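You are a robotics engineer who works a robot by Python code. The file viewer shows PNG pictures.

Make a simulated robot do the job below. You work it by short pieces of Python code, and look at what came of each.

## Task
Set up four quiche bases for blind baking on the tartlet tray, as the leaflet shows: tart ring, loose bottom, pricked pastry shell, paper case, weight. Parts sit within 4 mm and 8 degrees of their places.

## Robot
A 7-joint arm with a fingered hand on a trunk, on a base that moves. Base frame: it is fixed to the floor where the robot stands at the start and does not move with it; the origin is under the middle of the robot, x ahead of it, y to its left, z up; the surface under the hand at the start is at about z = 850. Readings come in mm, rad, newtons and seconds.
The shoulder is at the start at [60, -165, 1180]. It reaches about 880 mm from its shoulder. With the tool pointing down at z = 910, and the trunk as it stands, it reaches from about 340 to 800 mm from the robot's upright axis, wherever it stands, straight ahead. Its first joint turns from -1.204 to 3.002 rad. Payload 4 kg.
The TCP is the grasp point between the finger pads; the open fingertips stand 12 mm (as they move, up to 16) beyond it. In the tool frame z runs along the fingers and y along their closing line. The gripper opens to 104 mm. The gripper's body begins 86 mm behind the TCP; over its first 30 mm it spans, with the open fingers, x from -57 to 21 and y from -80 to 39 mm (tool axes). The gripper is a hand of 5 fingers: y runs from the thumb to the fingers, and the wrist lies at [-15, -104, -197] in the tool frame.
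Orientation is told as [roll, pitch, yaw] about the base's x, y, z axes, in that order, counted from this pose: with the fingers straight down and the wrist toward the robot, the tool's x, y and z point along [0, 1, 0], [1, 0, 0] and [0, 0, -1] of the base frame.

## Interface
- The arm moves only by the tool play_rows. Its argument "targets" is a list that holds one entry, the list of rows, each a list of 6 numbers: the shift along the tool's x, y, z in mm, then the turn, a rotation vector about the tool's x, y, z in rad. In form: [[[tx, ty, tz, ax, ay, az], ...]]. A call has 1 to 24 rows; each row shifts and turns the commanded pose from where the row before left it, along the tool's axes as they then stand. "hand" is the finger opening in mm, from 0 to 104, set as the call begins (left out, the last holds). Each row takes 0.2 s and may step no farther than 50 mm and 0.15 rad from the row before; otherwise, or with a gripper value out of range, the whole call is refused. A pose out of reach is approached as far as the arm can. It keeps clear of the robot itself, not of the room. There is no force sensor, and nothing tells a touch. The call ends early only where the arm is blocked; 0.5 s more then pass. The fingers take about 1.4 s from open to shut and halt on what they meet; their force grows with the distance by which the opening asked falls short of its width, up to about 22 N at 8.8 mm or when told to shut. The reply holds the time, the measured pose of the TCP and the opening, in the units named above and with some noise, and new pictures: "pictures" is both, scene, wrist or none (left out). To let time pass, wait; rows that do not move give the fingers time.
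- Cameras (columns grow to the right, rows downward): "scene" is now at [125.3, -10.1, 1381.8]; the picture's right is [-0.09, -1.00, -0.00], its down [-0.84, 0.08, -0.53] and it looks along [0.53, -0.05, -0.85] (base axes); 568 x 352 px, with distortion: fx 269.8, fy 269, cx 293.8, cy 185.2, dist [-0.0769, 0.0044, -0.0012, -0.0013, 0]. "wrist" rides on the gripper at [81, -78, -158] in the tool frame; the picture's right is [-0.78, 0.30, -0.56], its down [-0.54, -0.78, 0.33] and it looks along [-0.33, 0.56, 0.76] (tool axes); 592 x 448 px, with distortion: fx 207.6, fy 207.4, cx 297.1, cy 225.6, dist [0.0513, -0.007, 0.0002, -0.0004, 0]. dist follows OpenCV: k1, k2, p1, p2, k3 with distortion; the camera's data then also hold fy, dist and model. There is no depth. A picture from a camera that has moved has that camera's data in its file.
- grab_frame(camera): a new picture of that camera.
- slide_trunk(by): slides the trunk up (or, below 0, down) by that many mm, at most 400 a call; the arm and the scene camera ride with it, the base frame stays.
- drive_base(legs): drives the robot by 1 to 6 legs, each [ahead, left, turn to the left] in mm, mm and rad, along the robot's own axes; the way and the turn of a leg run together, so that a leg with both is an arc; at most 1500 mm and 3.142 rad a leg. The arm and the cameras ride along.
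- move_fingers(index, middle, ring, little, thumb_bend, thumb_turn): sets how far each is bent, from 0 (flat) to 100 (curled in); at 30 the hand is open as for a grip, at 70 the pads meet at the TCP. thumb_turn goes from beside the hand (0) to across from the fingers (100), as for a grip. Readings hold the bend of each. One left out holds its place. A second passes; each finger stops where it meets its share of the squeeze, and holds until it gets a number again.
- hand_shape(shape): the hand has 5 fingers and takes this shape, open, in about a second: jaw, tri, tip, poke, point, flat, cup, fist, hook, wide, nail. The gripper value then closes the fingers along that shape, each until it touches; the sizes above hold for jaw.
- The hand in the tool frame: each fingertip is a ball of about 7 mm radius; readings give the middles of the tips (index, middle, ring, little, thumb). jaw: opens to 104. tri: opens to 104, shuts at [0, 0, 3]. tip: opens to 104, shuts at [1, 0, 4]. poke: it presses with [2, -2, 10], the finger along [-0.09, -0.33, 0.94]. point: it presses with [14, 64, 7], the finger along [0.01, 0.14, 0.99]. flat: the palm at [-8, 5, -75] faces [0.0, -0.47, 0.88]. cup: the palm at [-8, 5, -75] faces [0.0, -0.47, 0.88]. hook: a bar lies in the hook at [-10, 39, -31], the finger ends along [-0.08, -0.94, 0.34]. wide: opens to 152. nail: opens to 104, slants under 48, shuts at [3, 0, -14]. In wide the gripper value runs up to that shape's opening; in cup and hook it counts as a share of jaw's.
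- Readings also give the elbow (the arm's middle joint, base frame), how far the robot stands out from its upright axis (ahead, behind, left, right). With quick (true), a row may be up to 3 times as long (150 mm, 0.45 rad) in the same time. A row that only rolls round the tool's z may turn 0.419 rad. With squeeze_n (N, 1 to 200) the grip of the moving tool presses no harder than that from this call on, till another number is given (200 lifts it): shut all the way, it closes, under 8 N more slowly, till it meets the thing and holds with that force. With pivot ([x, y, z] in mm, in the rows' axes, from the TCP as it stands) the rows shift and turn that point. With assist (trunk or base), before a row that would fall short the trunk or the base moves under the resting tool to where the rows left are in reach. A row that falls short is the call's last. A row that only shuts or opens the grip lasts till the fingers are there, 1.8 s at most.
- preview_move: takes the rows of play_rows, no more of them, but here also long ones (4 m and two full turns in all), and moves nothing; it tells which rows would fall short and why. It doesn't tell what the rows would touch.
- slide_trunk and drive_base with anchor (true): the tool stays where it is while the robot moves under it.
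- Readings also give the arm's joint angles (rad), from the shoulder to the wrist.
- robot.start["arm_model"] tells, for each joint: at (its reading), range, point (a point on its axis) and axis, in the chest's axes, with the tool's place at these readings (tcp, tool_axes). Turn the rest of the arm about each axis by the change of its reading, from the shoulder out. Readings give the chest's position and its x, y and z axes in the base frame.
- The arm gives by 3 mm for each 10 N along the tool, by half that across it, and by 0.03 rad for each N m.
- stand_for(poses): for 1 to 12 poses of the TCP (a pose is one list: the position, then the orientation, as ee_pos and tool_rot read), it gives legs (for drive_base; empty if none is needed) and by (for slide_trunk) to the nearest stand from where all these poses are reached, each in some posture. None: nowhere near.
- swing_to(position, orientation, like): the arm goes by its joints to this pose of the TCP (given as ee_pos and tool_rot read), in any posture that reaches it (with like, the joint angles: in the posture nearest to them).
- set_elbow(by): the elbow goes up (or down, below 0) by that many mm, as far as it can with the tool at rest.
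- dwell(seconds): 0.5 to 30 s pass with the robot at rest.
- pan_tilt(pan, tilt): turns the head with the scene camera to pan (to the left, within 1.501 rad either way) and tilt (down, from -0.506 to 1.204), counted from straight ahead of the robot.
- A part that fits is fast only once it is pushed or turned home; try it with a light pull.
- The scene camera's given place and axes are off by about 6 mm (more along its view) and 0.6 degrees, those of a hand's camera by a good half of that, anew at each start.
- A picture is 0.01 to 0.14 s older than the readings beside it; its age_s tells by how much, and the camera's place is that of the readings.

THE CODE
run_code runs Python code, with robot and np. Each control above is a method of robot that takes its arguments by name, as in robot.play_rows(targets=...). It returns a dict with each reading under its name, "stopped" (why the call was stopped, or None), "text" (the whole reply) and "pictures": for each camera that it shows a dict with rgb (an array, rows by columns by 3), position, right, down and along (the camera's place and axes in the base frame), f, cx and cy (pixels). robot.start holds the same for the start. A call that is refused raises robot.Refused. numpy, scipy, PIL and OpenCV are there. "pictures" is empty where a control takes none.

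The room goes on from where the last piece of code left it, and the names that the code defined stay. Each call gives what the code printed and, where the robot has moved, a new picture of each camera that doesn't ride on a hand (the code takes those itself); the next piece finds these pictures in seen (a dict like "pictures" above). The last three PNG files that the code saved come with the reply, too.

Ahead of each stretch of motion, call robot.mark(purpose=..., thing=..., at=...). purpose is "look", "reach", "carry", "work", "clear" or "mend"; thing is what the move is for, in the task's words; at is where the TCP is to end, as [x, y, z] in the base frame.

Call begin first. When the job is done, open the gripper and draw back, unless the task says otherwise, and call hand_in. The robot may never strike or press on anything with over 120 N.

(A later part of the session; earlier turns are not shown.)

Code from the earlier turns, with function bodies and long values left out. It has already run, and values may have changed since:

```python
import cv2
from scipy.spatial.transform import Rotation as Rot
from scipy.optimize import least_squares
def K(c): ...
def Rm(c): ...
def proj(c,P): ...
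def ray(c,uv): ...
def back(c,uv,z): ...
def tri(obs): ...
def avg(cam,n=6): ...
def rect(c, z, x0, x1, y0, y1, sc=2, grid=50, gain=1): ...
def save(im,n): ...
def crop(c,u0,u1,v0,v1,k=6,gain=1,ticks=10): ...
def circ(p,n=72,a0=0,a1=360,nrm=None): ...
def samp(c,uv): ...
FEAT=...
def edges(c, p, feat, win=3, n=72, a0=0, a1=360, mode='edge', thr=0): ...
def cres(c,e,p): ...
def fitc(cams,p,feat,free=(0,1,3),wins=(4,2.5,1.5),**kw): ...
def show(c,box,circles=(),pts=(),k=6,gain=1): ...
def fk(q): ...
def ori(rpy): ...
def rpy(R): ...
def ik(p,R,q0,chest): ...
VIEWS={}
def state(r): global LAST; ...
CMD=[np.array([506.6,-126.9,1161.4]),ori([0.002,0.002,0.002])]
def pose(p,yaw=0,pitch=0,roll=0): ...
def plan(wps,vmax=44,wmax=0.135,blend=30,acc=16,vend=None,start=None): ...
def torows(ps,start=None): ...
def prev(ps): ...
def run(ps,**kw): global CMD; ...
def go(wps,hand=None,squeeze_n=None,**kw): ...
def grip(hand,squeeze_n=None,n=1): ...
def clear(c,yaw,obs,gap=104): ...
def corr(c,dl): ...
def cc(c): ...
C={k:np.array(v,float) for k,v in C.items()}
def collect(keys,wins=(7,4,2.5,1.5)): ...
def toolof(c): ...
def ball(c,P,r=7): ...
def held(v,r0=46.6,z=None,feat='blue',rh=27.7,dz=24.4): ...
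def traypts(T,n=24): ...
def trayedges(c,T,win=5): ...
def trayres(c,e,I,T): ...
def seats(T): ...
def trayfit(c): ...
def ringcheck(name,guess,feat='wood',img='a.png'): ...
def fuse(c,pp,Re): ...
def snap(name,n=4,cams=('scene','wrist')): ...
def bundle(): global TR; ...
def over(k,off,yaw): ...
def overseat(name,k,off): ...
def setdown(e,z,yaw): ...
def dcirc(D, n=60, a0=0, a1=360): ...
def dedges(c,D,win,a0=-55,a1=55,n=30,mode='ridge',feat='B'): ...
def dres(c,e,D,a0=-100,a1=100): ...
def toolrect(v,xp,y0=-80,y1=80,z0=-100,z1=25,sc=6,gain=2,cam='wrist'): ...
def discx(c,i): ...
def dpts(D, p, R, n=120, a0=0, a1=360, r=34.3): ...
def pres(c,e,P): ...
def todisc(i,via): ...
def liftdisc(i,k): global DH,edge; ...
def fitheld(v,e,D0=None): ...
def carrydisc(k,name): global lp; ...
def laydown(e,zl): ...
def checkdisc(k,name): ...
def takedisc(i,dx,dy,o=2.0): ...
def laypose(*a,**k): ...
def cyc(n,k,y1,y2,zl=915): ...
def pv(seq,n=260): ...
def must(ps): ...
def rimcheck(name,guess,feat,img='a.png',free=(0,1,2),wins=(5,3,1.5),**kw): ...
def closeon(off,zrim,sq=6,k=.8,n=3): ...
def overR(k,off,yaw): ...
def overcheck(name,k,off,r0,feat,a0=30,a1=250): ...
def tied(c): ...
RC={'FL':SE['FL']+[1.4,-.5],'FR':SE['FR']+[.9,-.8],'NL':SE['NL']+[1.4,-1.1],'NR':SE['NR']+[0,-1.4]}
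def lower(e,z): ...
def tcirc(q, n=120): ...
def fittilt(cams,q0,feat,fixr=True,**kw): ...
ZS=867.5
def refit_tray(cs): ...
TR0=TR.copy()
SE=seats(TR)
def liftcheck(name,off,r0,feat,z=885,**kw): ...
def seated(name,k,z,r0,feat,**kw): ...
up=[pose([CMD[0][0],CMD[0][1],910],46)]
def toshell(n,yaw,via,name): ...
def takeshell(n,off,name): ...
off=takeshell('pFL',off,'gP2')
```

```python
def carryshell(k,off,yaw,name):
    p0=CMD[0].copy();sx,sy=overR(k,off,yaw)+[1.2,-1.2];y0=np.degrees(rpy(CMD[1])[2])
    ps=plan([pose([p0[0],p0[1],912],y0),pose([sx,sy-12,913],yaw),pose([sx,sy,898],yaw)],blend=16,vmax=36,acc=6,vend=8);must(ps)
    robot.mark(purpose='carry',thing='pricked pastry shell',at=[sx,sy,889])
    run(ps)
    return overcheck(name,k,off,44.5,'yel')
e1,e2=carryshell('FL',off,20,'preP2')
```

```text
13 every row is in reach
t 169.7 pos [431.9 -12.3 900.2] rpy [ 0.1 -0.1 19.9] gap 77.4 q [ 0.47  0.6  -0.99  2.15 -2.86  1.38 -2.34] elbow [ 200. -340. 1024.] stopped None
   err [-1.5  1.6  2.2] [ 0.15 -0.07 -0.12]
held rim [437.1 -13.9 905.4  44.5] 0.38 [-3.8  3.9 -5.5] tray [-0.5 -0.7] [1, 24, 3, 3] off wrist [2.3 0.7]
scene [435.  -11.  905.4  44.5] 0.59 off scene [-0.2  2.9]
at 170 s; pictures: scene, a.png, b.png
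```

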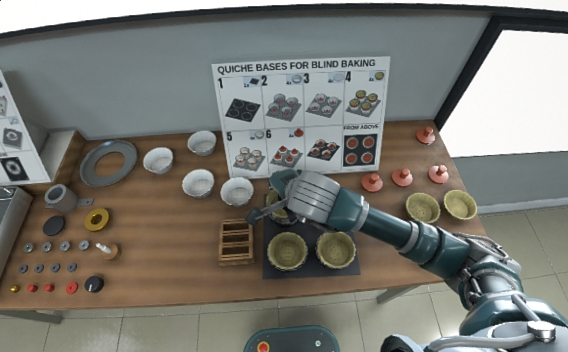

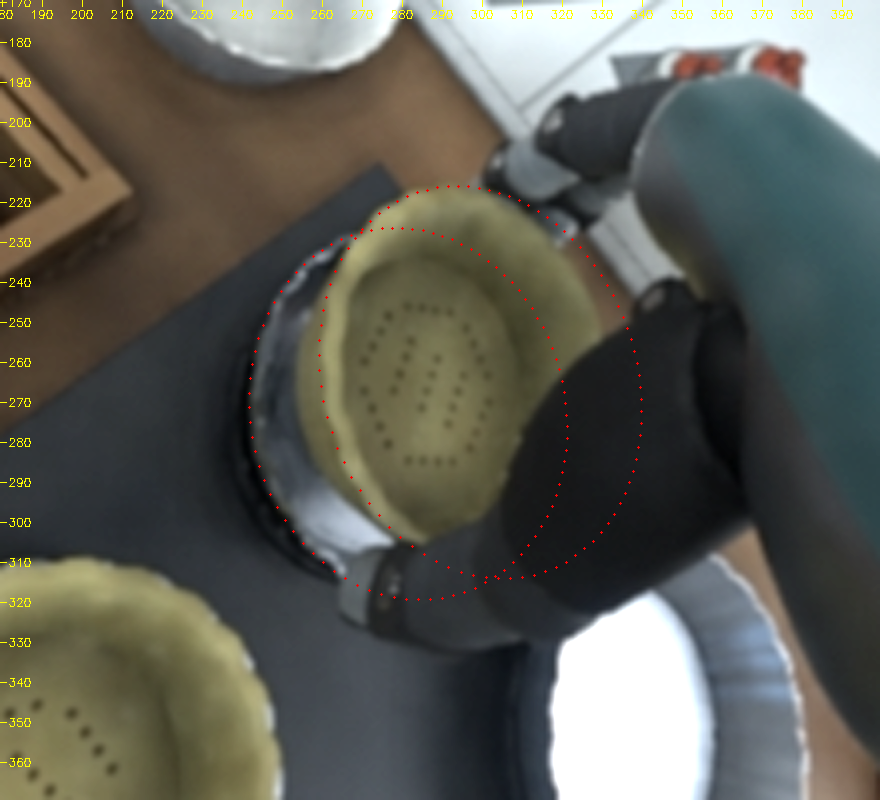

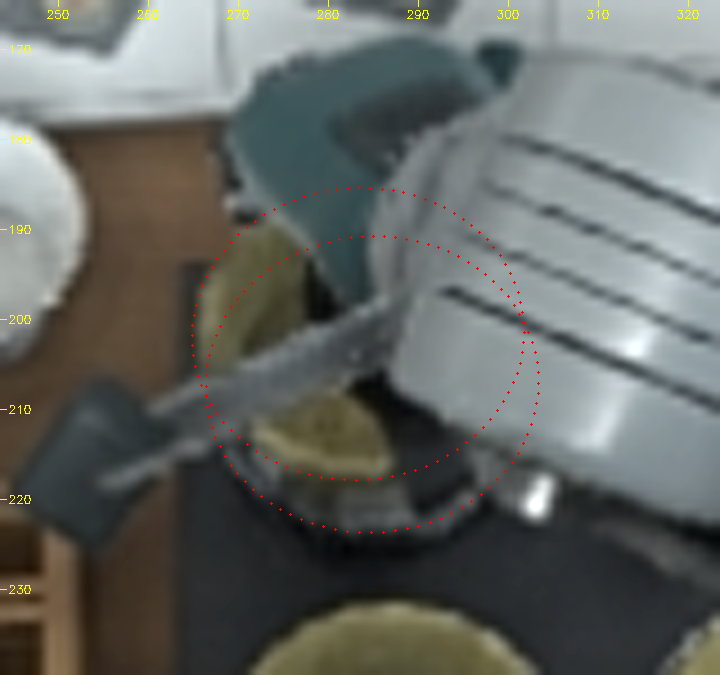

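```python
from scipy.ndimage import gaussian_filter, maximum_filter
def dots(c,box=(255,325,230,305),thr=2.2):
    g=c['rgb'].astype(float)[...,:2].mean(-1);g=cv2.resize(g,None,fx=4,fy=4,interpolation=cv2.INTER_CUBIC)
    from scipy.ndimage import gaussian_filter as gf
    s=4.0;xx=gf(g,s,order=(0,2));yy=gf(g,s,order=(2,0));xy=gf(g,s,order=(1,1));l=((xx+yy)/2-np.sqrt((xx-yy)**2/4+xy**2))*s*s
    pk=np.argwhere((l==maximum_filter(l,9))&(l>thr*.5));uv=(pk[:,::-1]+.5)/4-.5
    rgb=samp(c,uv);ok=(uv[:,0]>box[0])&(uv[:,0]<box[1])&(uv[:,1]>box[2])&(uv[:,1]<box[3])&(FEAT['yel'](rgb)>8)
    return uv[ok]
def shellpose(ref,now,x0=None):
    p0,R0,c0=held(VIEWS[ref]);d0=dots(c0);P=back(c0,d0,850.8);ctr=P.mean(0)
    for i in range(3):
        k=np.linalg.norm(P-ctr,axis=1)<24;Q=P[k];m=cv2.minEnclosingCircle(Q[:,:2].astype(np.float32));ctr=np.r_[m[0],850.8]
    Pl=(Q-ctr)@R0;t0=R0.T@(ctr-p0)
    p,R,c=held(VIEWS[now]);d1=dots(c);best=None
    for ty in (-.25,-.12,0,.12,.25):
      for sx_ in (-4,0,4):
        x=np.r_[t0+[sx_,0,0],0,ty,0]
        def f(x):
            uv=proj(c,p+(x[:3]+Pl@Rot.from_rotvec(x[3:]).as_matrix().T)@R.T);j=np.linalg.norm(uv[:,None]-d1[None],axis=2).argmin(1);return (uv-d1[j]).ravel()
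        r=least_squares(f,x,loss='cauchy',f_scale=.5,x_scale=[1,1,1,.03,.03,.03])
        if best is None or r.cost<best.cost:best=r
    x=best.x;print(len(Q),'dots; floor in tool was',t0.round(1),'now',x[:3].round(1),'turn',np.degrees(x[3:]).round(1),'res',np.median(abs(best.fun)).round(2))
    save(show(c,(240,340,205,315),[p+(x[:3]+Pl@Rot.from_rotvec(x[3:]).as_matrix().T)@R.T],[d1],k=7,gain=1.5),'b.png')
    return x
X=shellpose('gP2','preP2')
X1=shellpose('gP1','lowP1')
X=shellpose('gP2','preP2')
```

```text
36 dots; floor in tool was [-2.   2.6 15.9] now [ 1.2  2.  16.3] turn [ 1.2  8.3 -0.1] res 0.11
36 dots; floor in tool was [-1.   2.  15.2] now [-0.2  1.2 15.6] turn [ 0.5  1.9 -0.1] res 0.11
36 dots; floor in tool was [-2.   2.6 15.9] now [ 1.2  2.  16.3] turn [ 1.2  8.3 -0.1] res 0.11
at 170 s; pictures: b.png
```

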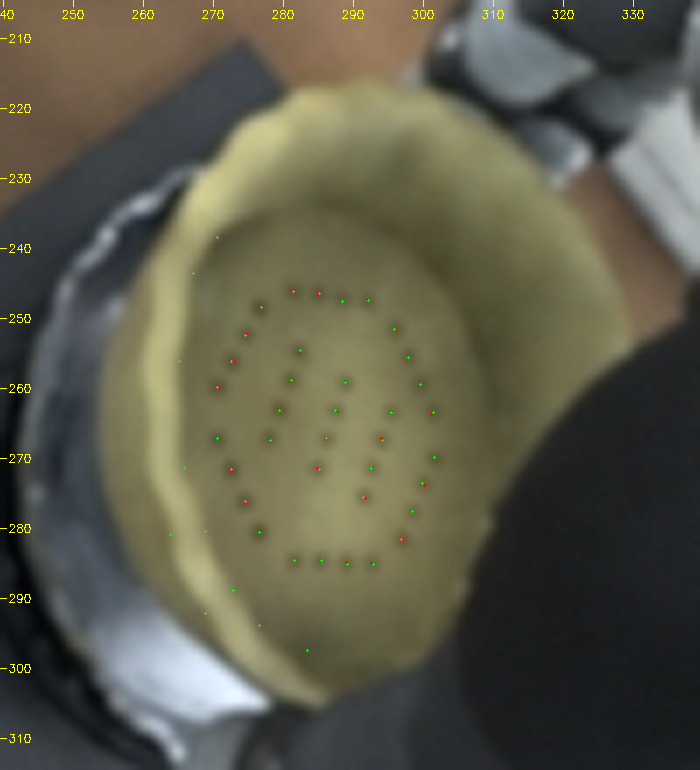

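```python
def lowerlevel(X,k,name,z=889.5):
    p,R,c=held(VIEWS[name]);sh,n=trayfit(c)
    Rn=CMD[1]@Rot.from_rotvec([-X[3]*0,-X[4],0]).as_matrix() if abs(X[4])>.06 else CMD[1]
    err=p-np.r_[sh*.7,0]-CMD[0]
    t=np.r_[RC[k],0]-Rn@X[:3]-err*.7;t[2]=z-err[2]*.7;print('move',(t-CMD[0]).round(1))
    m=t.copy();m[2]=(t[2]+CMD[0][2])/2+1
    go([(m,Rn),(t,Rn)],vmax=12,acc=8,vend=4,blend=0);return t
def floorcheck(ref,name,k):
    v=snap(name,3);X=shellpose(ref,name);p,R,c=held(v);sh,n=trayfit(c);f=p+R@X[:3];nrm=R@Rot.from_rotvec(X[3:]).as_matrix()@[0,0,-1]
    print('floor off',(f[:2]-sh-RC[k]).round(1),'z',f[2].round(1),'tilt',np.degrees(nrm[:2]).round(1),'tray',sh.round(1),n);return X
p_=lowerlevel(X,'FL','preP2',z=890)
X=floorcheck('gP2','lowP2','FL')
```

```text
move [ 0.2 -1.4 -9.3]
t 170.7 pos [433.6 -15.7 888.2] rpy [-8.4 -0.1 20. ] gap 77.1 q [ 0.91  0.64 -1.53  2.13 -2.86  1.4  -1.99] elbow [ 284. -351. 1106.] stopped None
   err [-0.  -0.4 -0.5] [-0.09 -0.15 -0.  ]
36 dots; floor in tool was [-2.   2.6 15.9] now [ 2.3  2.3 16.5] turn [ 1.4 10.4 -0.1] res 0.1
floor off [-0.3  2. ] z 871.3 tilt [ 2.  -1.5] tray [-0.1 -2.1] [2, 23, 0, 2]
at 171 s; pictures: scene, b.png
```

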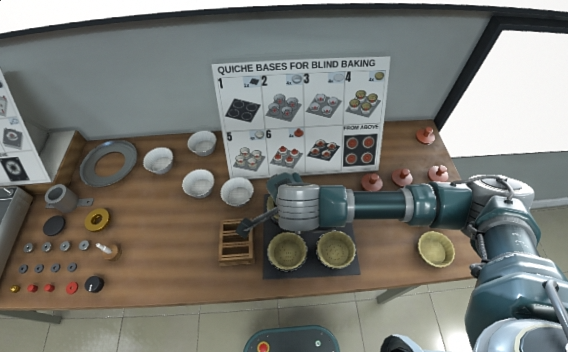

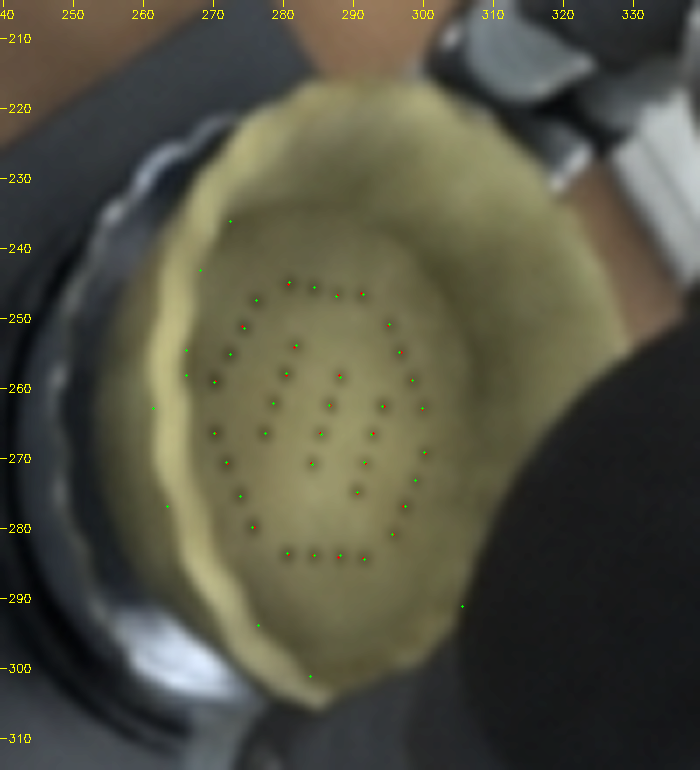

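```python
robot.mark(purpose='clear',thing='pricked pastry shell',at=[p_[0],p_[1],912])
r=run([(CMD[0]+[0,-1,1.2],CMD[1])]*3,hand=100)
seated('relP2','FL',875,44.5,'yel',thr=3)
```

```text
t 171.8 pos [433.5 -14.9 890.7] rpy [-8.3  0.1 20. ] gap 96.7 q [ 0.91  0.64 -1.53  2.13 -2.86  1.4  -1.99] elbow [ 286. -352. 1107.] stopped None
   err [-0.1  1.4  0.8] [ 0.01  0.07 -0.  ]
seated [ 1.6 -3.4] 877.5 [ 0.  -0.1] 0.27 tray [ 1.4 -0.9] scene tray [-0.1 -0.2]
at 172 s; pictures: scene, a.png
```

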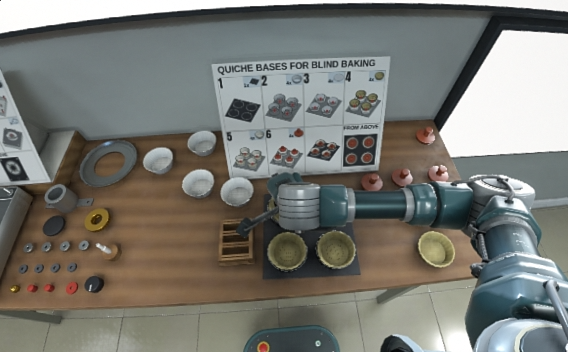

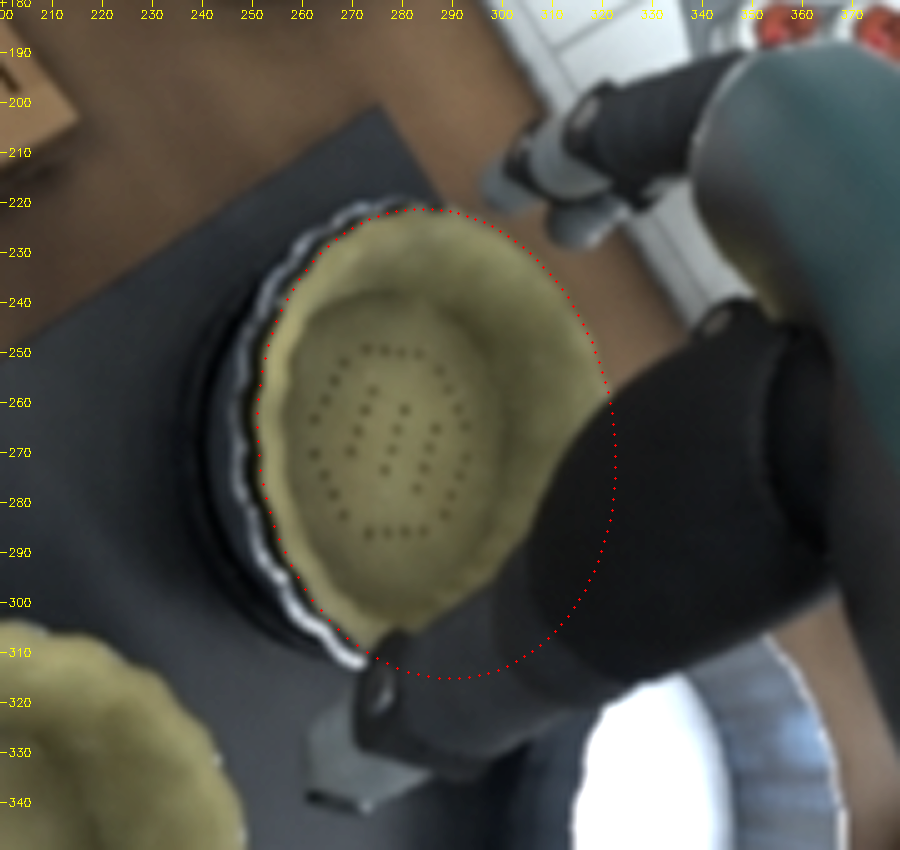

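```python
p0=CMD[0].copy()
off=toshell('pFM',-35,[pose([p0[0],p0[1]-8,914],20,0,-4),pose([420,-200,918],-10)],'atP3')
def traystate(name,z,r0,feat,keys,img='b.png'):
    cs=cc(VIEWS[name]['scene']);T=refit_tray(cs);S_=seats(T);res=[]
    for k in keys:
        q,E,m=fitc([cs],[*S_[k],z,r0],feat,wins=(2.5,1.5));print(k,(q[:2]-S_[k]).round(1),q[3].round(1),m.round(2),len(E[0]));res.append(q)
    u,w_=proj(cs,np.r_[T[:2],860])[0].astype(int);save(show(cs,(u-60,u+60,w_-55,w_+55),res,k=9,gain=1.2),img)
traystate('atP3',876.5,44.5,'yel',['FL','NL','NR'])
```

```text
14 every row is in reach
t 175.0 pos [ 404.3 -367.8  868.5] rpy [ -0.1  -0.3 -35.1] gap 102.8 q [ 0.65  1.44 -1.35  2.11 -2.82  1.08 -1.36] elbow [ 102. -498. 1234.] stopped None
   err [-1.3 -0.5  1. ] [-0.21 -0.2  -0.07]
rim [ 407.4 -368.3  870.8   44.5] 0.36 in tool [ 0.7  3.1 -2.7]
tray [375.607 -67.876  -0.034 848.274 112.945] [13, 24, 24, 18]
FL [ 2.1 -2.8] 45.1 0.15 72
NL [ 1.3 -1.2] 44.7 0.17 72
NR [-1.1 -1.9] 44.7 0.23 72
at 175 s; pictures: scene, a.png, b.png
```

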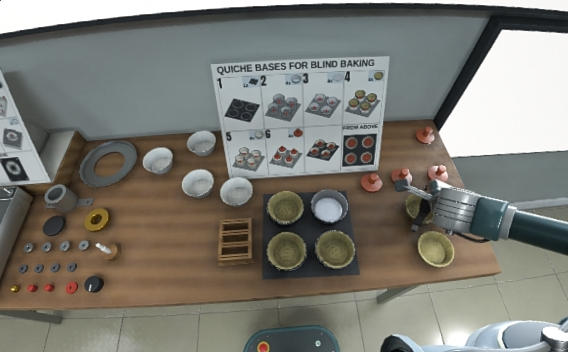

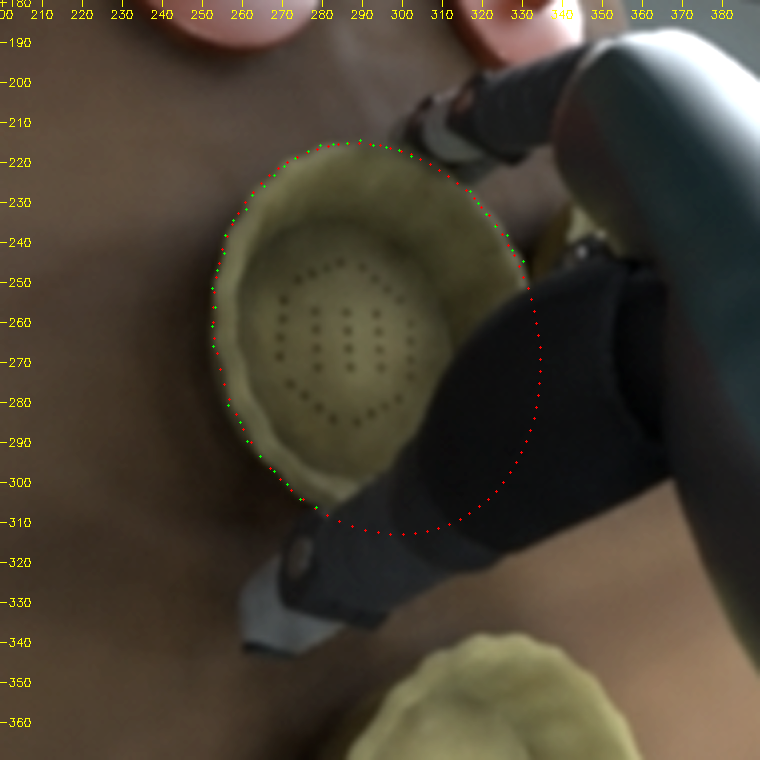

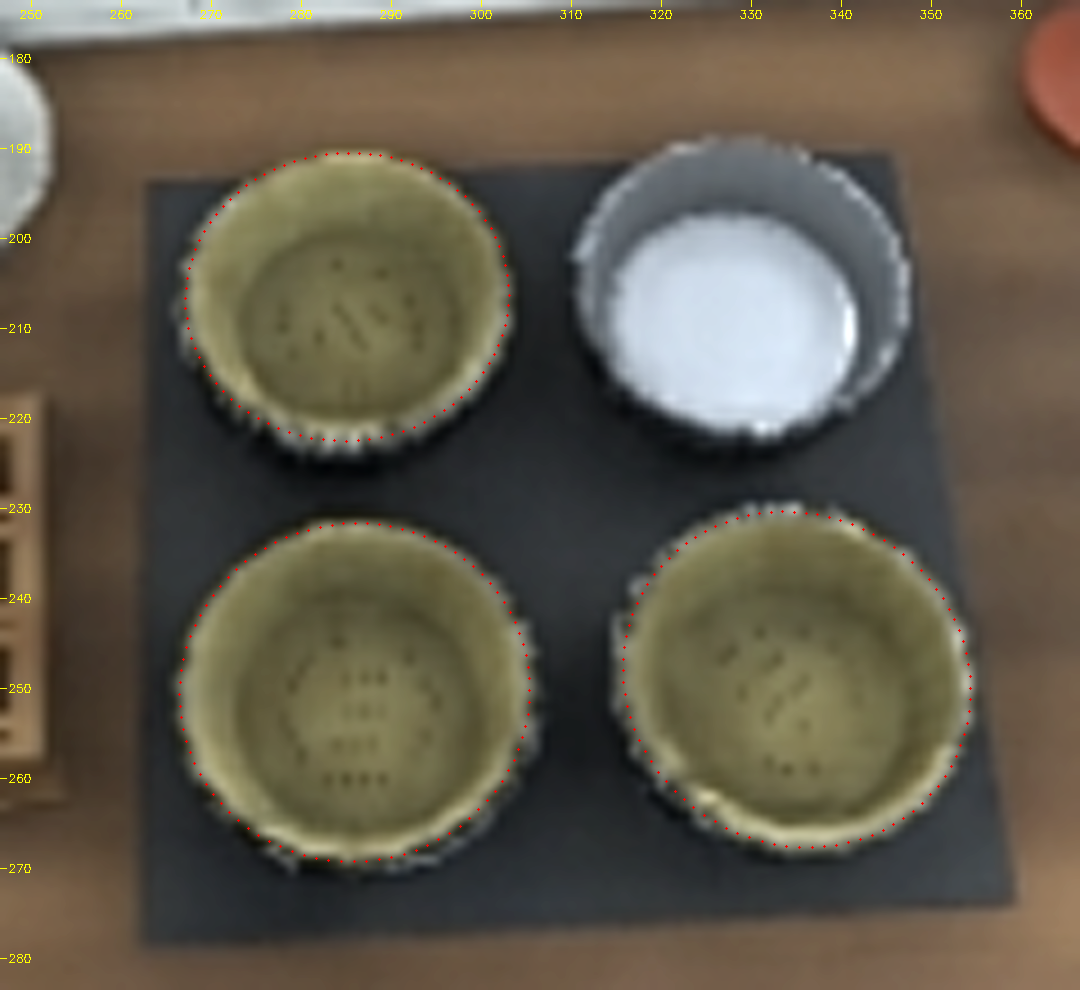

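```python
r=run([(CMD[0]+CMD[1]@[0.3,1.2,1.7],CMD[1])]*4,hand=78,squeeze_n=8);print(r['fingertips'])
off=rimcheck('gP3',C['pFM'],'yel',thr=3,img='c.png')
assert off[2]<-3.2
e1,e2=carryshell('FR',off,-20,'preP3')
X=shellpose('gP3','preP3')
```

```text
t 176.2 pos [ 404.5 -367.9  866.8] rpy [  0.1  -0.3 -35.1] gap 92.3 q [ 0.65  1.43 -1.35  2.11 -2.83  1.08 -1.36] elbow [ 105. -501. 1233.] stopped None
   err [-2.3 -0.2  1. ] [-0.1  -0.35 -0.06]
[[9.1, 51.3, 5.2], [-8.8, 49.8, 4.1], [-25.9, -7.7, -61.2], [-35.8, -8.6, -66.2], [-0.1, -51.0, 3.9]]
rim [ 407.  -369.3  870.3   44.5] 0.29 in tool [-0.4  3.1 -3.9]
13 every row is in reach
t 179.2 pos [ 427.5 -124.5  896.5] rpy [  0.    0.  -20.5] gap 86.7 q [ 0.8   0.85 -1.4   2.23 -2.86  1.62 -1.46] elbow [ 236. -408. 1117.] stopped None
   err [-1.8  2.4 -1.5] [ 0.    0.   -0.45]
held rim [ 429.4 -125.1  900.9   44.5] 0.57 [-0.4  1.8 -3.9] tray [ 0.9 -0.7] [10, 11, 0, 4] off wrist [-2.4  2.7]
scene [ 429.5 -124.2  900.9   44.5] 0.49 off scene [-1.4  2.9]
36 dots; floor in tool was [ 0.2  2.  15.6] now [ 0.7  1.5 15.5] turn [ 1.5  2.3 -0.1] res 0.1
at 179 s; pictures: scene, c.png, a.png, b.png
```

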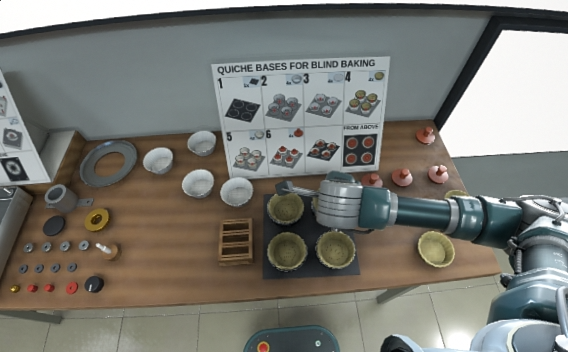

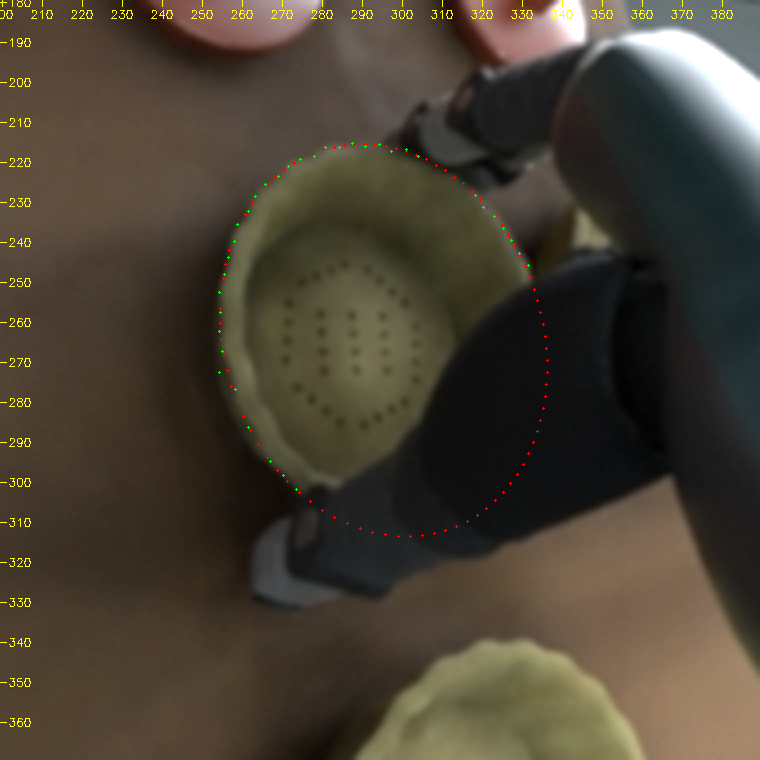

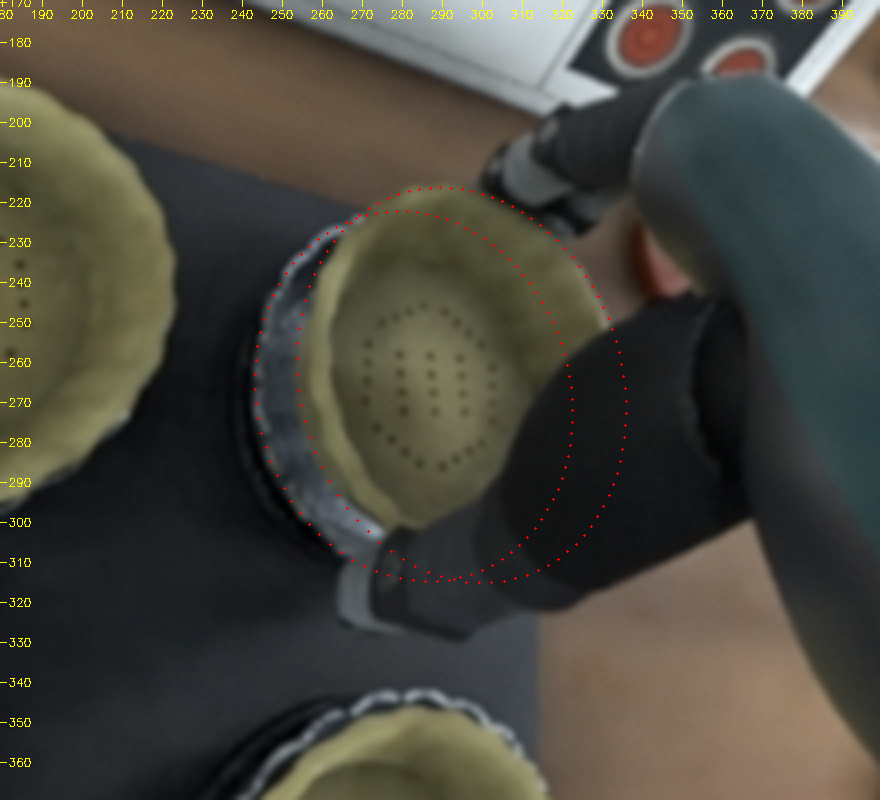

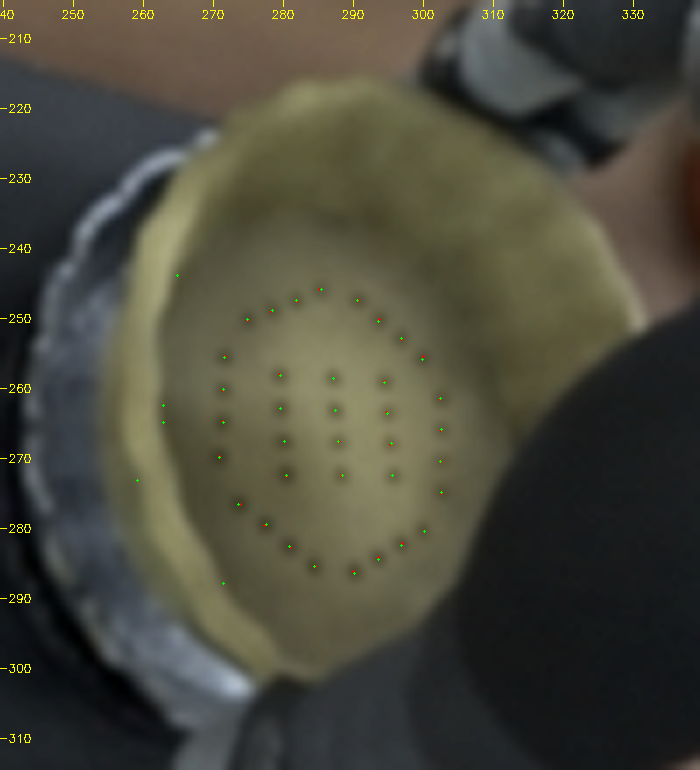

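```python
RC['FR']=SE['FR']+[.4,-.4]
p_=lowerlevel(X,'FR','preP3',z=889.5)
X=floorcheck('gP3','lowP3','FR')
```

```text
move [ 1.  -1.9 -7.8]
t 180.0 pos [ 428.2 -127.6  891.6] rpy [  0.2  -0.3 -20.3] gap 86.6 q [ 0.84  0.86 -1.45  2.22 -2.86  1.6  -1.42] elbow [ 238. -408. 1123.] stopped None
   err [-2.1  1.2  1.4] [ 0.06 -0.33 -0.34]
36 dots; floor in tool was [ 0.2  2.  15.6] now [-0.   1.9 16.3] turn [ 1.1  1.3 -0.1] res 0.1
floor off [-0.7  0.8] z 874.9 tilt [ 0.3 -1.6] tray [ 1.  -1.5] [10, 10, 0, 4]
at 180 s; pictures: scene, b.png
```

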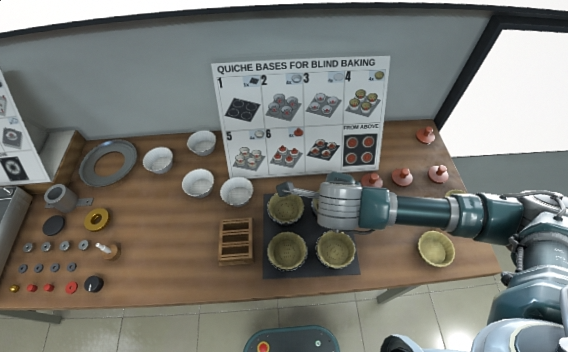

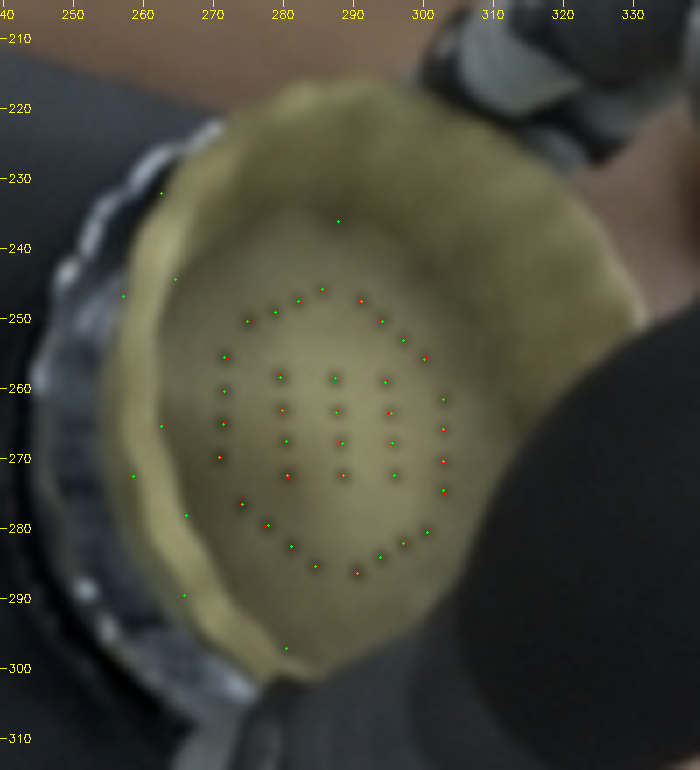

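```python
robot.mark(purpose='clear',thing='pricked pastry shell',at=[p_[0],p_[1],915])
r=run([(CMD[0]+[0,0,-1.2],CMD[1])]*3,hand=100)
seated('relP3','FR',875,44.5,'yel',thr=3)
cS=cc(VIEWS['start']['scene']);cW=cc(VIEWS['start']['wrist']);cY=cc(VIEWS['way1']['wrist']);cU=cc(VIEWS['up']['scene'])
for n,o in [('TL',[(cS,(199.3,19.7)),(cW,(146.5,23.5)),(cY,(388.7,90.3))]),('BL',[(cW,(83.5,207.5)),(cY,(244,224))]),('BR',[(cS,(388.5,147.5)),(cW,(281.7,307))])]:
    p,e=tri([(a,np.array(b)) for a,b in o]);print(n,p.round(1),e)
print('far edge',back(cS,[(100,117.3),(160,110),(210,106.5),(410,97.3),(445,96)],846).round(0))
print('far edge w',back(cY,[(200,62),(250,130),(285,169)],846).round(0))
print('feet',back(cS,[(46,320),(20,305),(384,298),(435,277)],0).round(0))
save(crop(cY,150,420,40,260,5,gain=1.2),'b.png')
save(crop(cU,0,284,100,352,4,gain=1.2,ticks=20),'c.png')
```

```text
t 181.1 pos [ 428.9 -127.8  887.4] rpy [  0.    0.1 -20.4] gap 96.9 q [ 0.84  0.86 -1.46  2.21 -2.86  1.59 -1.42] elbow [ 238. -408. 1123.] stopped None
   err [-1.4  1.  -1.6] [ 0.02  0.05 -0.4 ]
seated [ 0.1 -0.7] 877.8 [-0.  -0.1] 0.37 tray [ 0.3 -1.9] scene tray [-0.1 -0.1]
TL [ 694.7  132.2 1110.5] [array([-0.4, -0.1]), array([ 0.1, -0.3]), array([-0.1,  0.9])]
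BL [544.8 131.7 853.8] [array([-0.1, -0.5]), array([-0.1,  0.5])]
BR [ 543.9 -287.7  849.4] [array([-0.2,  0.1]), array([0.2, 0.1])]
far edge [[ 728.  502.  846.]
 [ 738.  325.  846.]
 [ 737.  180.  846.]
 [ 732. -409.  846.]
 [ 733. -522.  846.]]
far edge w [[749. 448. 846.]
 [730. 280. 846.]
 [734. 165. 846.]]
feet [[ 284. 1203.    0.]
 [ 357. 1379.    0.]
 [ 289. -465.    0.]
 [ 361. -753.    0.]]
at 181 s; pictures: scene, a.png, b.png, c.png
```

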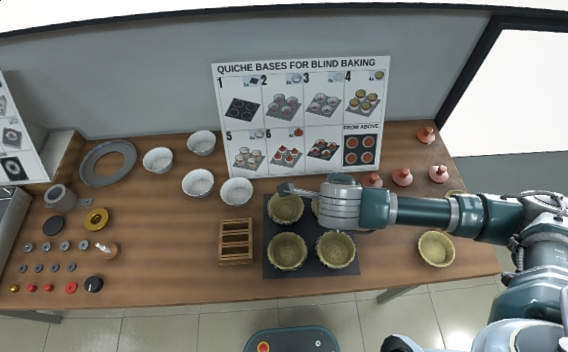

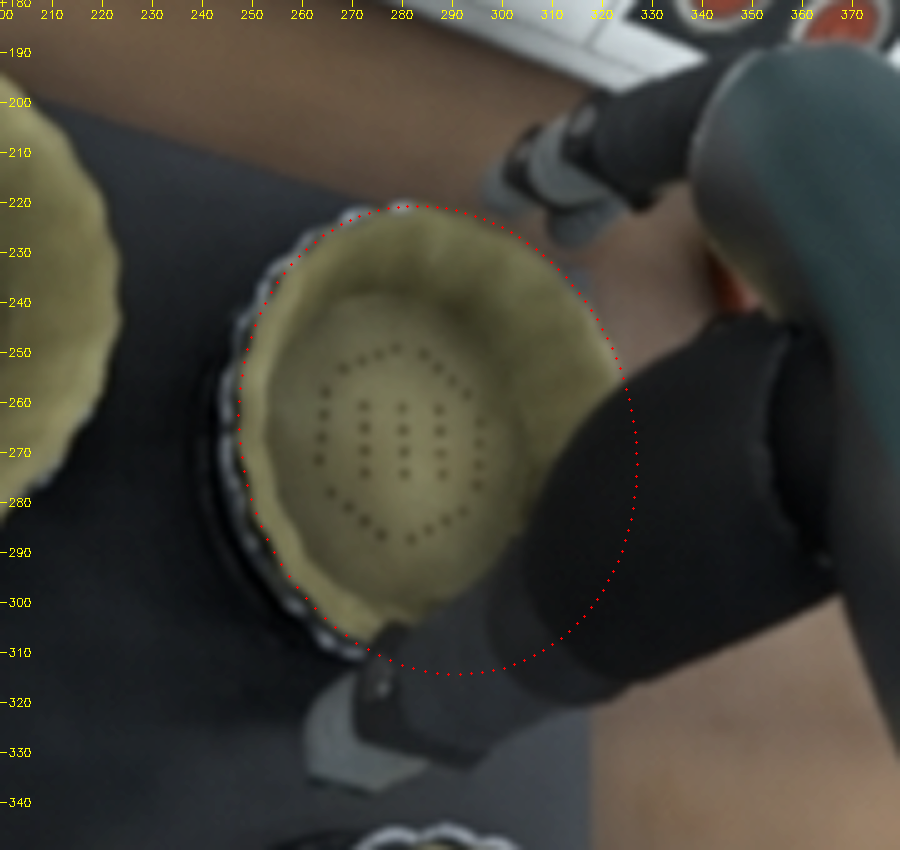

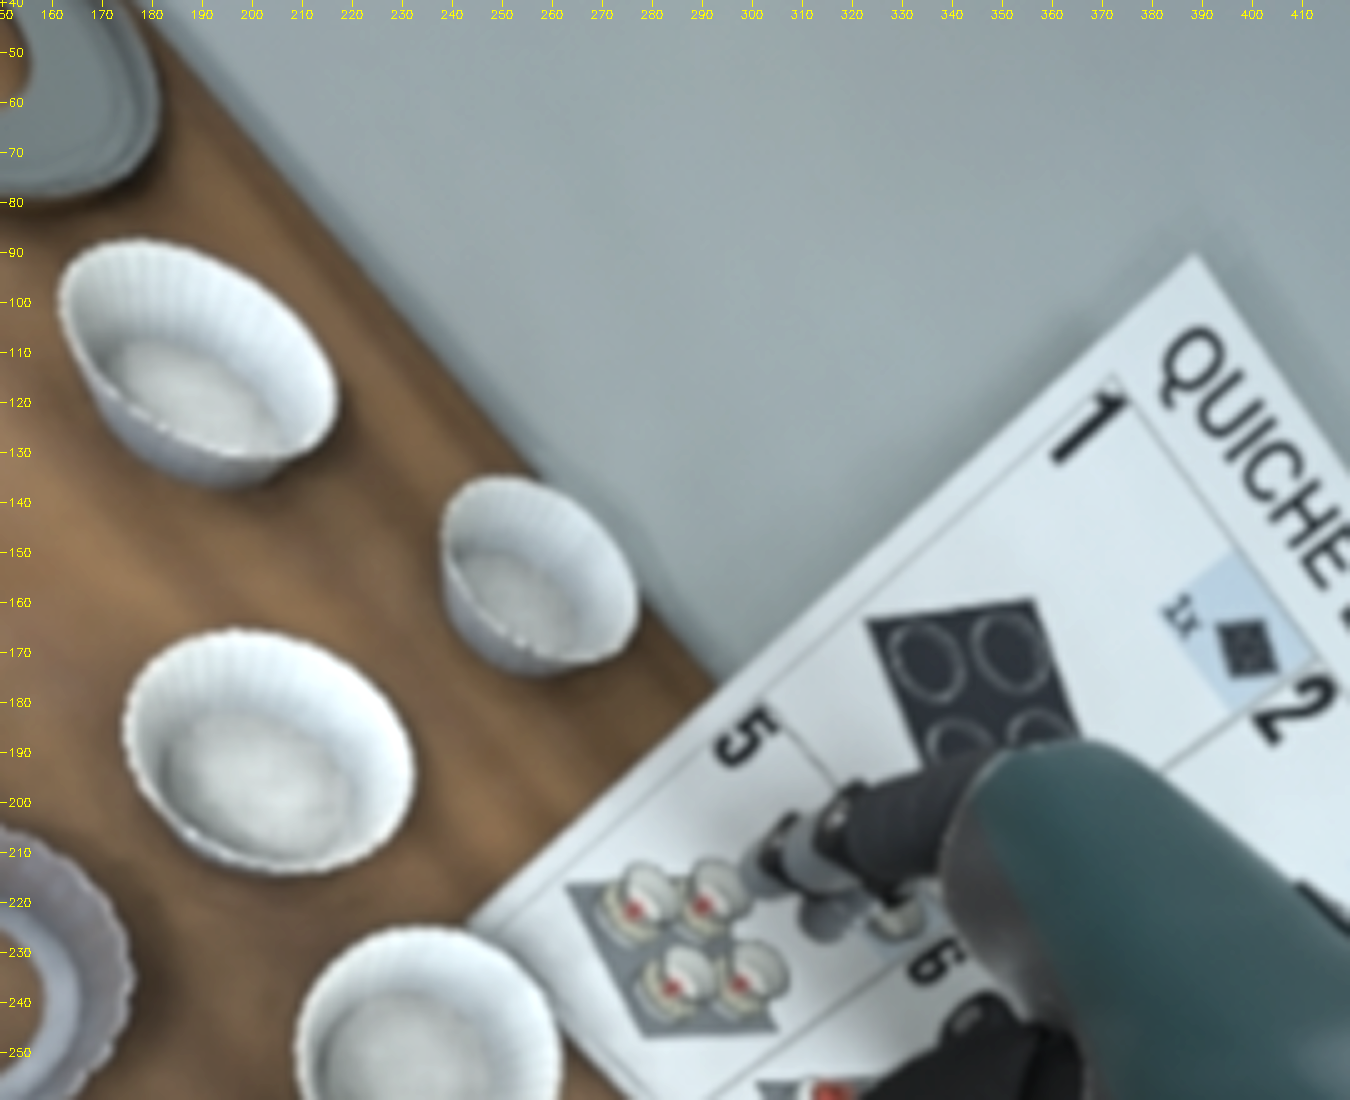

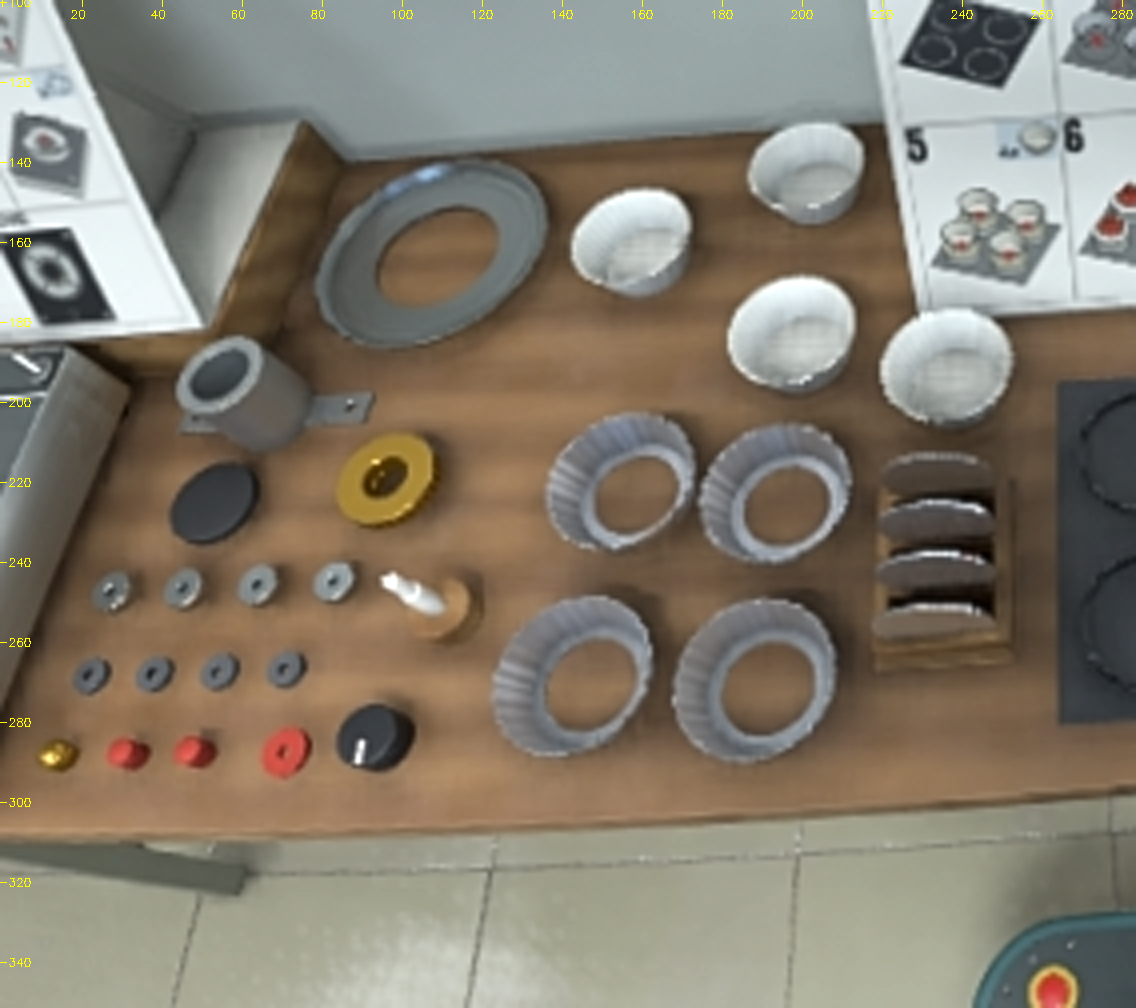

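```python
def trayfit3(c,T0):
    T=T0.copy()
    for win in (4,2.5,2):
        e,I=trayedges(c,T,win);r=least_squares(lambda x:trayres(c,e,I,np.r_[x,T0[3:]]),T[:3],loss='cauchy',f_scale=.5);T[:3]=r.x
    return T,[int((I==i).sum()) for i in range(4)]
for n in ['preSFR','downFR','preSNR','preSFL']:
    c=cc(VIEWS[n]['wrist']);T,nn=trayfit3(c,TR0);S_=seats(T);print(n,(T-TR0)[:3].round(3),nn)
    for k in {'preSFR':['NR','NL'],'downFR':['NR','NL'],'preSNR':['NL'],'preSFL':['NL']}[n]:
        for z in (853,855):
            q,E,m=fitc([c],[*S_[k],z,42.3],'lum',mode='ridge',wins=(3,2,1.5));print('   ',k,z,(q[:2]-S_[k]).round(1),q[3].round(1),m.round(2))
cs=cc(VIEWS['up']['scene']);T,nn=trayfit3(cs,TR0);S_=seats(T)
for k in S_:
    q,E,m=fitc([cs],[*S_[k],851.5,40.5],'dark',mode='ridge',wins=(2,1.5));print('scene',k,(q[:2]-S_[k]).round(1),q[3].round(1))
q0=np.array(LAST['joint angles']);ch=np.array(LAST['chest position'])+[-40,275,0]
for n,p_,yw in [('c1',[526,213,872],0),('FR',[430,-126,895],0),('c0',[491,108,872],50),('NR',[317,-122,925],0),('c2',[615,339,872],10),('NL',[321,-9,925],0),('c3',[669,218,872],-35),('FL',[434,-13,895],-10)]:
    q,e=ik(np.array(p_,float),ori([0,0,np.radians(yw)]),q0,ch);print(n,q.round(2),e.round(1),(fk(q)[2][3]+ch).round())
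```

```text
preSFR [ 0.38   0.016 -0.001] [12, 23, 14, 14]
    NR 853 [0.4 0.2] 42.5 0.1
    NR 855 [0.3 0.2] 42.1 0.1
    NL 853 [0.4 0.8] 42.5 0.19
    NL 855 [ 0.3 -0.3] 42.1 0.19
downFR [0.394 0.034 0.   ] [11, 23, 1, 13]
    NR 853 [0.5 0.3] 42.6 0.11
    NR 855 [0.4 0.3] 42.1 0.12
    NL 853 [0.6 1.1] 42.6 0.19
    NL 855 [ 0.5 -0.2] 42.1 0.19
preSNR [0.953 0.316 0.001] [9, 24, 24, 13]
    NL 853 [3.2 1.6] 43.1 0.21
    NL 855 [1.9 0.5] 42.6 0.22
preSFL [0.029 0.468 0.001] [4, 24, 8, 0]
    NL 853 [ 0.3 -0.5] 42.4 0.1
    NL 855 [ 0.2 -0.4] 42.0 0.1
scene FL [-1.8  0.1] 41.0
scene FR [-1.5  1.4] 41.1
scene NL [-0.8  0.7] 41.1
scene NR [-0.3  1.4] 40.9
c1 [ 1.    0.63 -1.46  1.71 -2.68  1.16 -1.87] 0.0 [ 262.  -74. 1128.]
FR [ 0.9   1.48 -1.45  1.81 -2.26  0.5  -2.4 ] 0.0 [  61. -227. 1251.]
c0 [ 1.75  0.77 -2.55  1.7  -1.7   0.07 -2.98] 7.7 [ 270. -118. 1310.]
NR [ 0.65  1.81 -1.37  2.15 -2.6   0.38 -2.03] 0.0 [ -14. -225. 1331.]
c2 [ 1.09  0.21 -1.43  1.16 -2.55  1.   -2.16] 0.0 [ 319.   59. 1127.]
NL [ 0.8   1.61 -1.48  2.37 -2.79  0.79 -1.82] 0.0 [  26. -231. 1276.]
c3 [ 1.1   0.15 -1.32  0.88 -2.68  1.28 -1.67] 0.0 [ 324.   76. 1132.]
FL [ 0.9   1.29 -1.43  2.04 -2.65  0.94 -1.83] 0.0 [ 110. -211. 1212.]
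at 181 s; pictures: none, as the robot has not moved
```

```python
p0=CMD[0].copy();x,y=435.5+1.2,-14.2-1.2
ps=plan([pose([p0[0],p0[1]+6,912],-22),pose([x,y-8,912],-45),pose([x,y,900],-45),pose([x,y,872],-45)],blend=12,vmax=36,acc=12,vend=5);must(ps)
robot.mark(purpose='mend',thing='tart ring with its shell',at=[x-4.5,y+4.5,872])
r=run(ps,hand=104);print(r['fingertips'])
def FLoff(name):
    v=snap(name,4);p,R,c=held(v);sh,n=trayfit(c);d0=dots(c);P=back(c,d0,855.5);k=np.linalg.norm(P[:,:2]-SE['FL'],axis=1)<26
    m=cv2.minEnclosingCircle(P[k,:2].astype(np.float32));print('shell floor',(np.array(m[0])-sh-SE['FL']).round(1),round(m[1],1),k.sum(),'tray',sh.round(1),n,'in tool',(R.T@(np.r_[m[0],855.5]-p)).round(1))
    save(show(c,(200,380,180,350),[],[d0[k]],k=5,gain=1.5),'a.png')
FLoff('nud0')
```

```text
9 every row is in reach
t 183.3 pos [434.9 -14.4 871.9] rpy [ -0.3  -0.2 -44.9] gap 98.1 q [ 1.15  0.34 -1.8   1.9  -2.5   1.87 -0.73] elbow [ 354. -260. 1142.] stopped None
   err [-1.8  1.  -0.1] [-0.36  0.12  0.14]
[[7.9, 57.7, 3.7], [-8.5, 59.2, 3.5], [-24.5, -6.6, -54.6], [-35.9, -8.1, -61.5], [0.8, -60.1, 2.0]]
shell floor [0.6 1.4] 25.0 39 tray [ 0.2 -1.3] [8, 18, 5, 0] in tool [ 0.2 -0.9 16.5]
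at 185 s; pictures: scene, a.png
```

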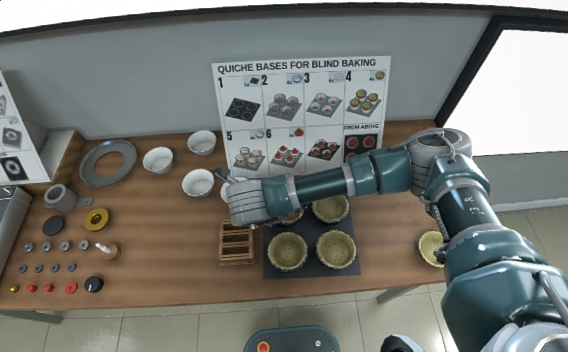

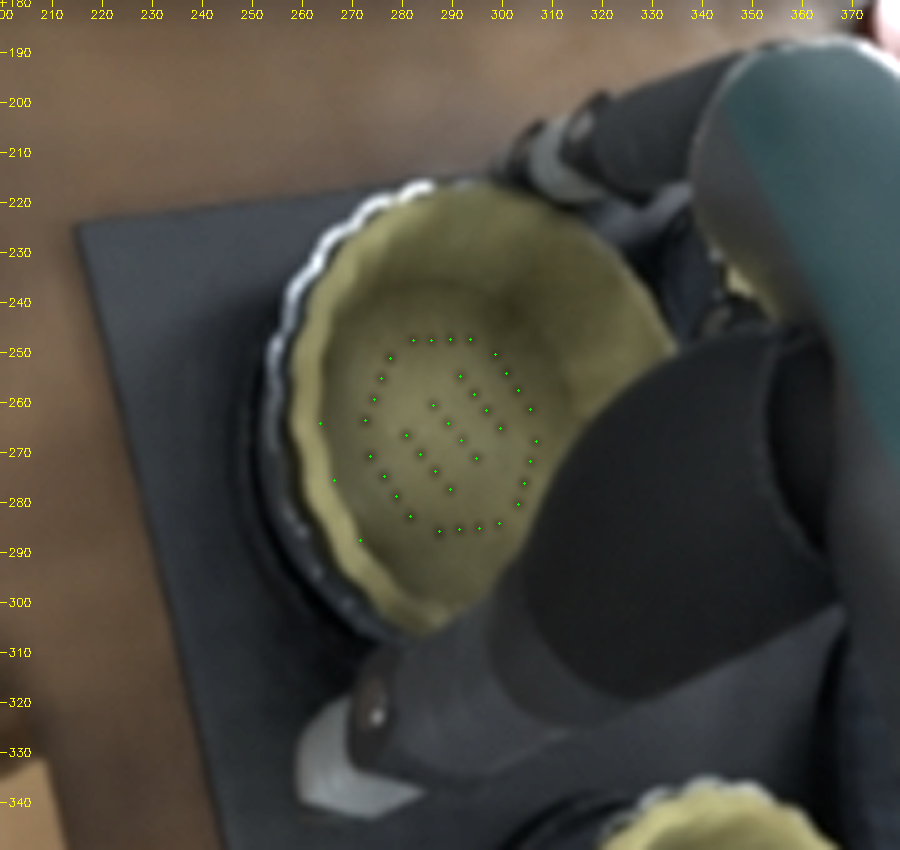

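```python
def floorc(c,z,guess):
    d0=dots(c,box=(0,600,0,448));P=back(c,d0,z);ctr=np.array(guess[:2],float)
    for rr in (26,23.5,22,22): k=np.linalg.norm(P[:,:2]-ctr,axis=1)<rr;ctr=P[k,:2].mean(0)
    return ctr,d0[k],np.sort(np.linalg.norm(P[k,:2]-ctr,axis=1))[-24:].mean()
def FLoff(name,new=True):
    v=snap(name,4) if new else VIEWS[name];p,R,c=held(v);sh,n=trayfit(c);ctr,dd,rr=floorc(c,855.5,SE['FL']+[2,-3])
    print('shell floor',(ctr-sh-SE['FL']).round(1),len(dd),rr.round(2),'tray',sh.round(1),n,'in tool',(R.T@(np.r_[ctr,855.5]-p)).round(1))
    save(show(c,(200,380,180,350),[],[dd],k=5,gain=1.5),'a.png')
FLoff('relP2',False);FLoff('nud0',False)
u=CMD[1][:,1]
go([(CMD[0]-u*7,CMD[1])],vmax=2.5,acc=2,vend=1.5)
FLoff('nud1')
```

```text
shell floor [ 1.7 -3.3] 36 19.32 tray [ 1.4 -0.9] [3, 23, 0, 3] in tool [ 1.3  2.7 34. ]
shell floor [ 1.3 -3.6] 36 19.39 tray [ 0.2 -1.3] [8, 18, 5, 0] in tool [-2.8  3.1 16.5]
t 188.0 pos [429.9  -9.5 871.3] rpy [ -0.3  -0.2 -44.9] gap 98.6 q [ 1.24  0.3  -1.9   1.9  -2.41  1.82 -0.64] elbow [ 370. -247. 1165.] stopped None
   err [-1.9  1.  -0.7] [-0.36  0.12  0.14]
shell floor [-3.1 -0.4] 36 19.27 tray [ 0.3 -0.6] [9, 19, 5, 0] in tool [-3.4  4.1 15.6]
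at 188 s; pictures: scene, a.png
```

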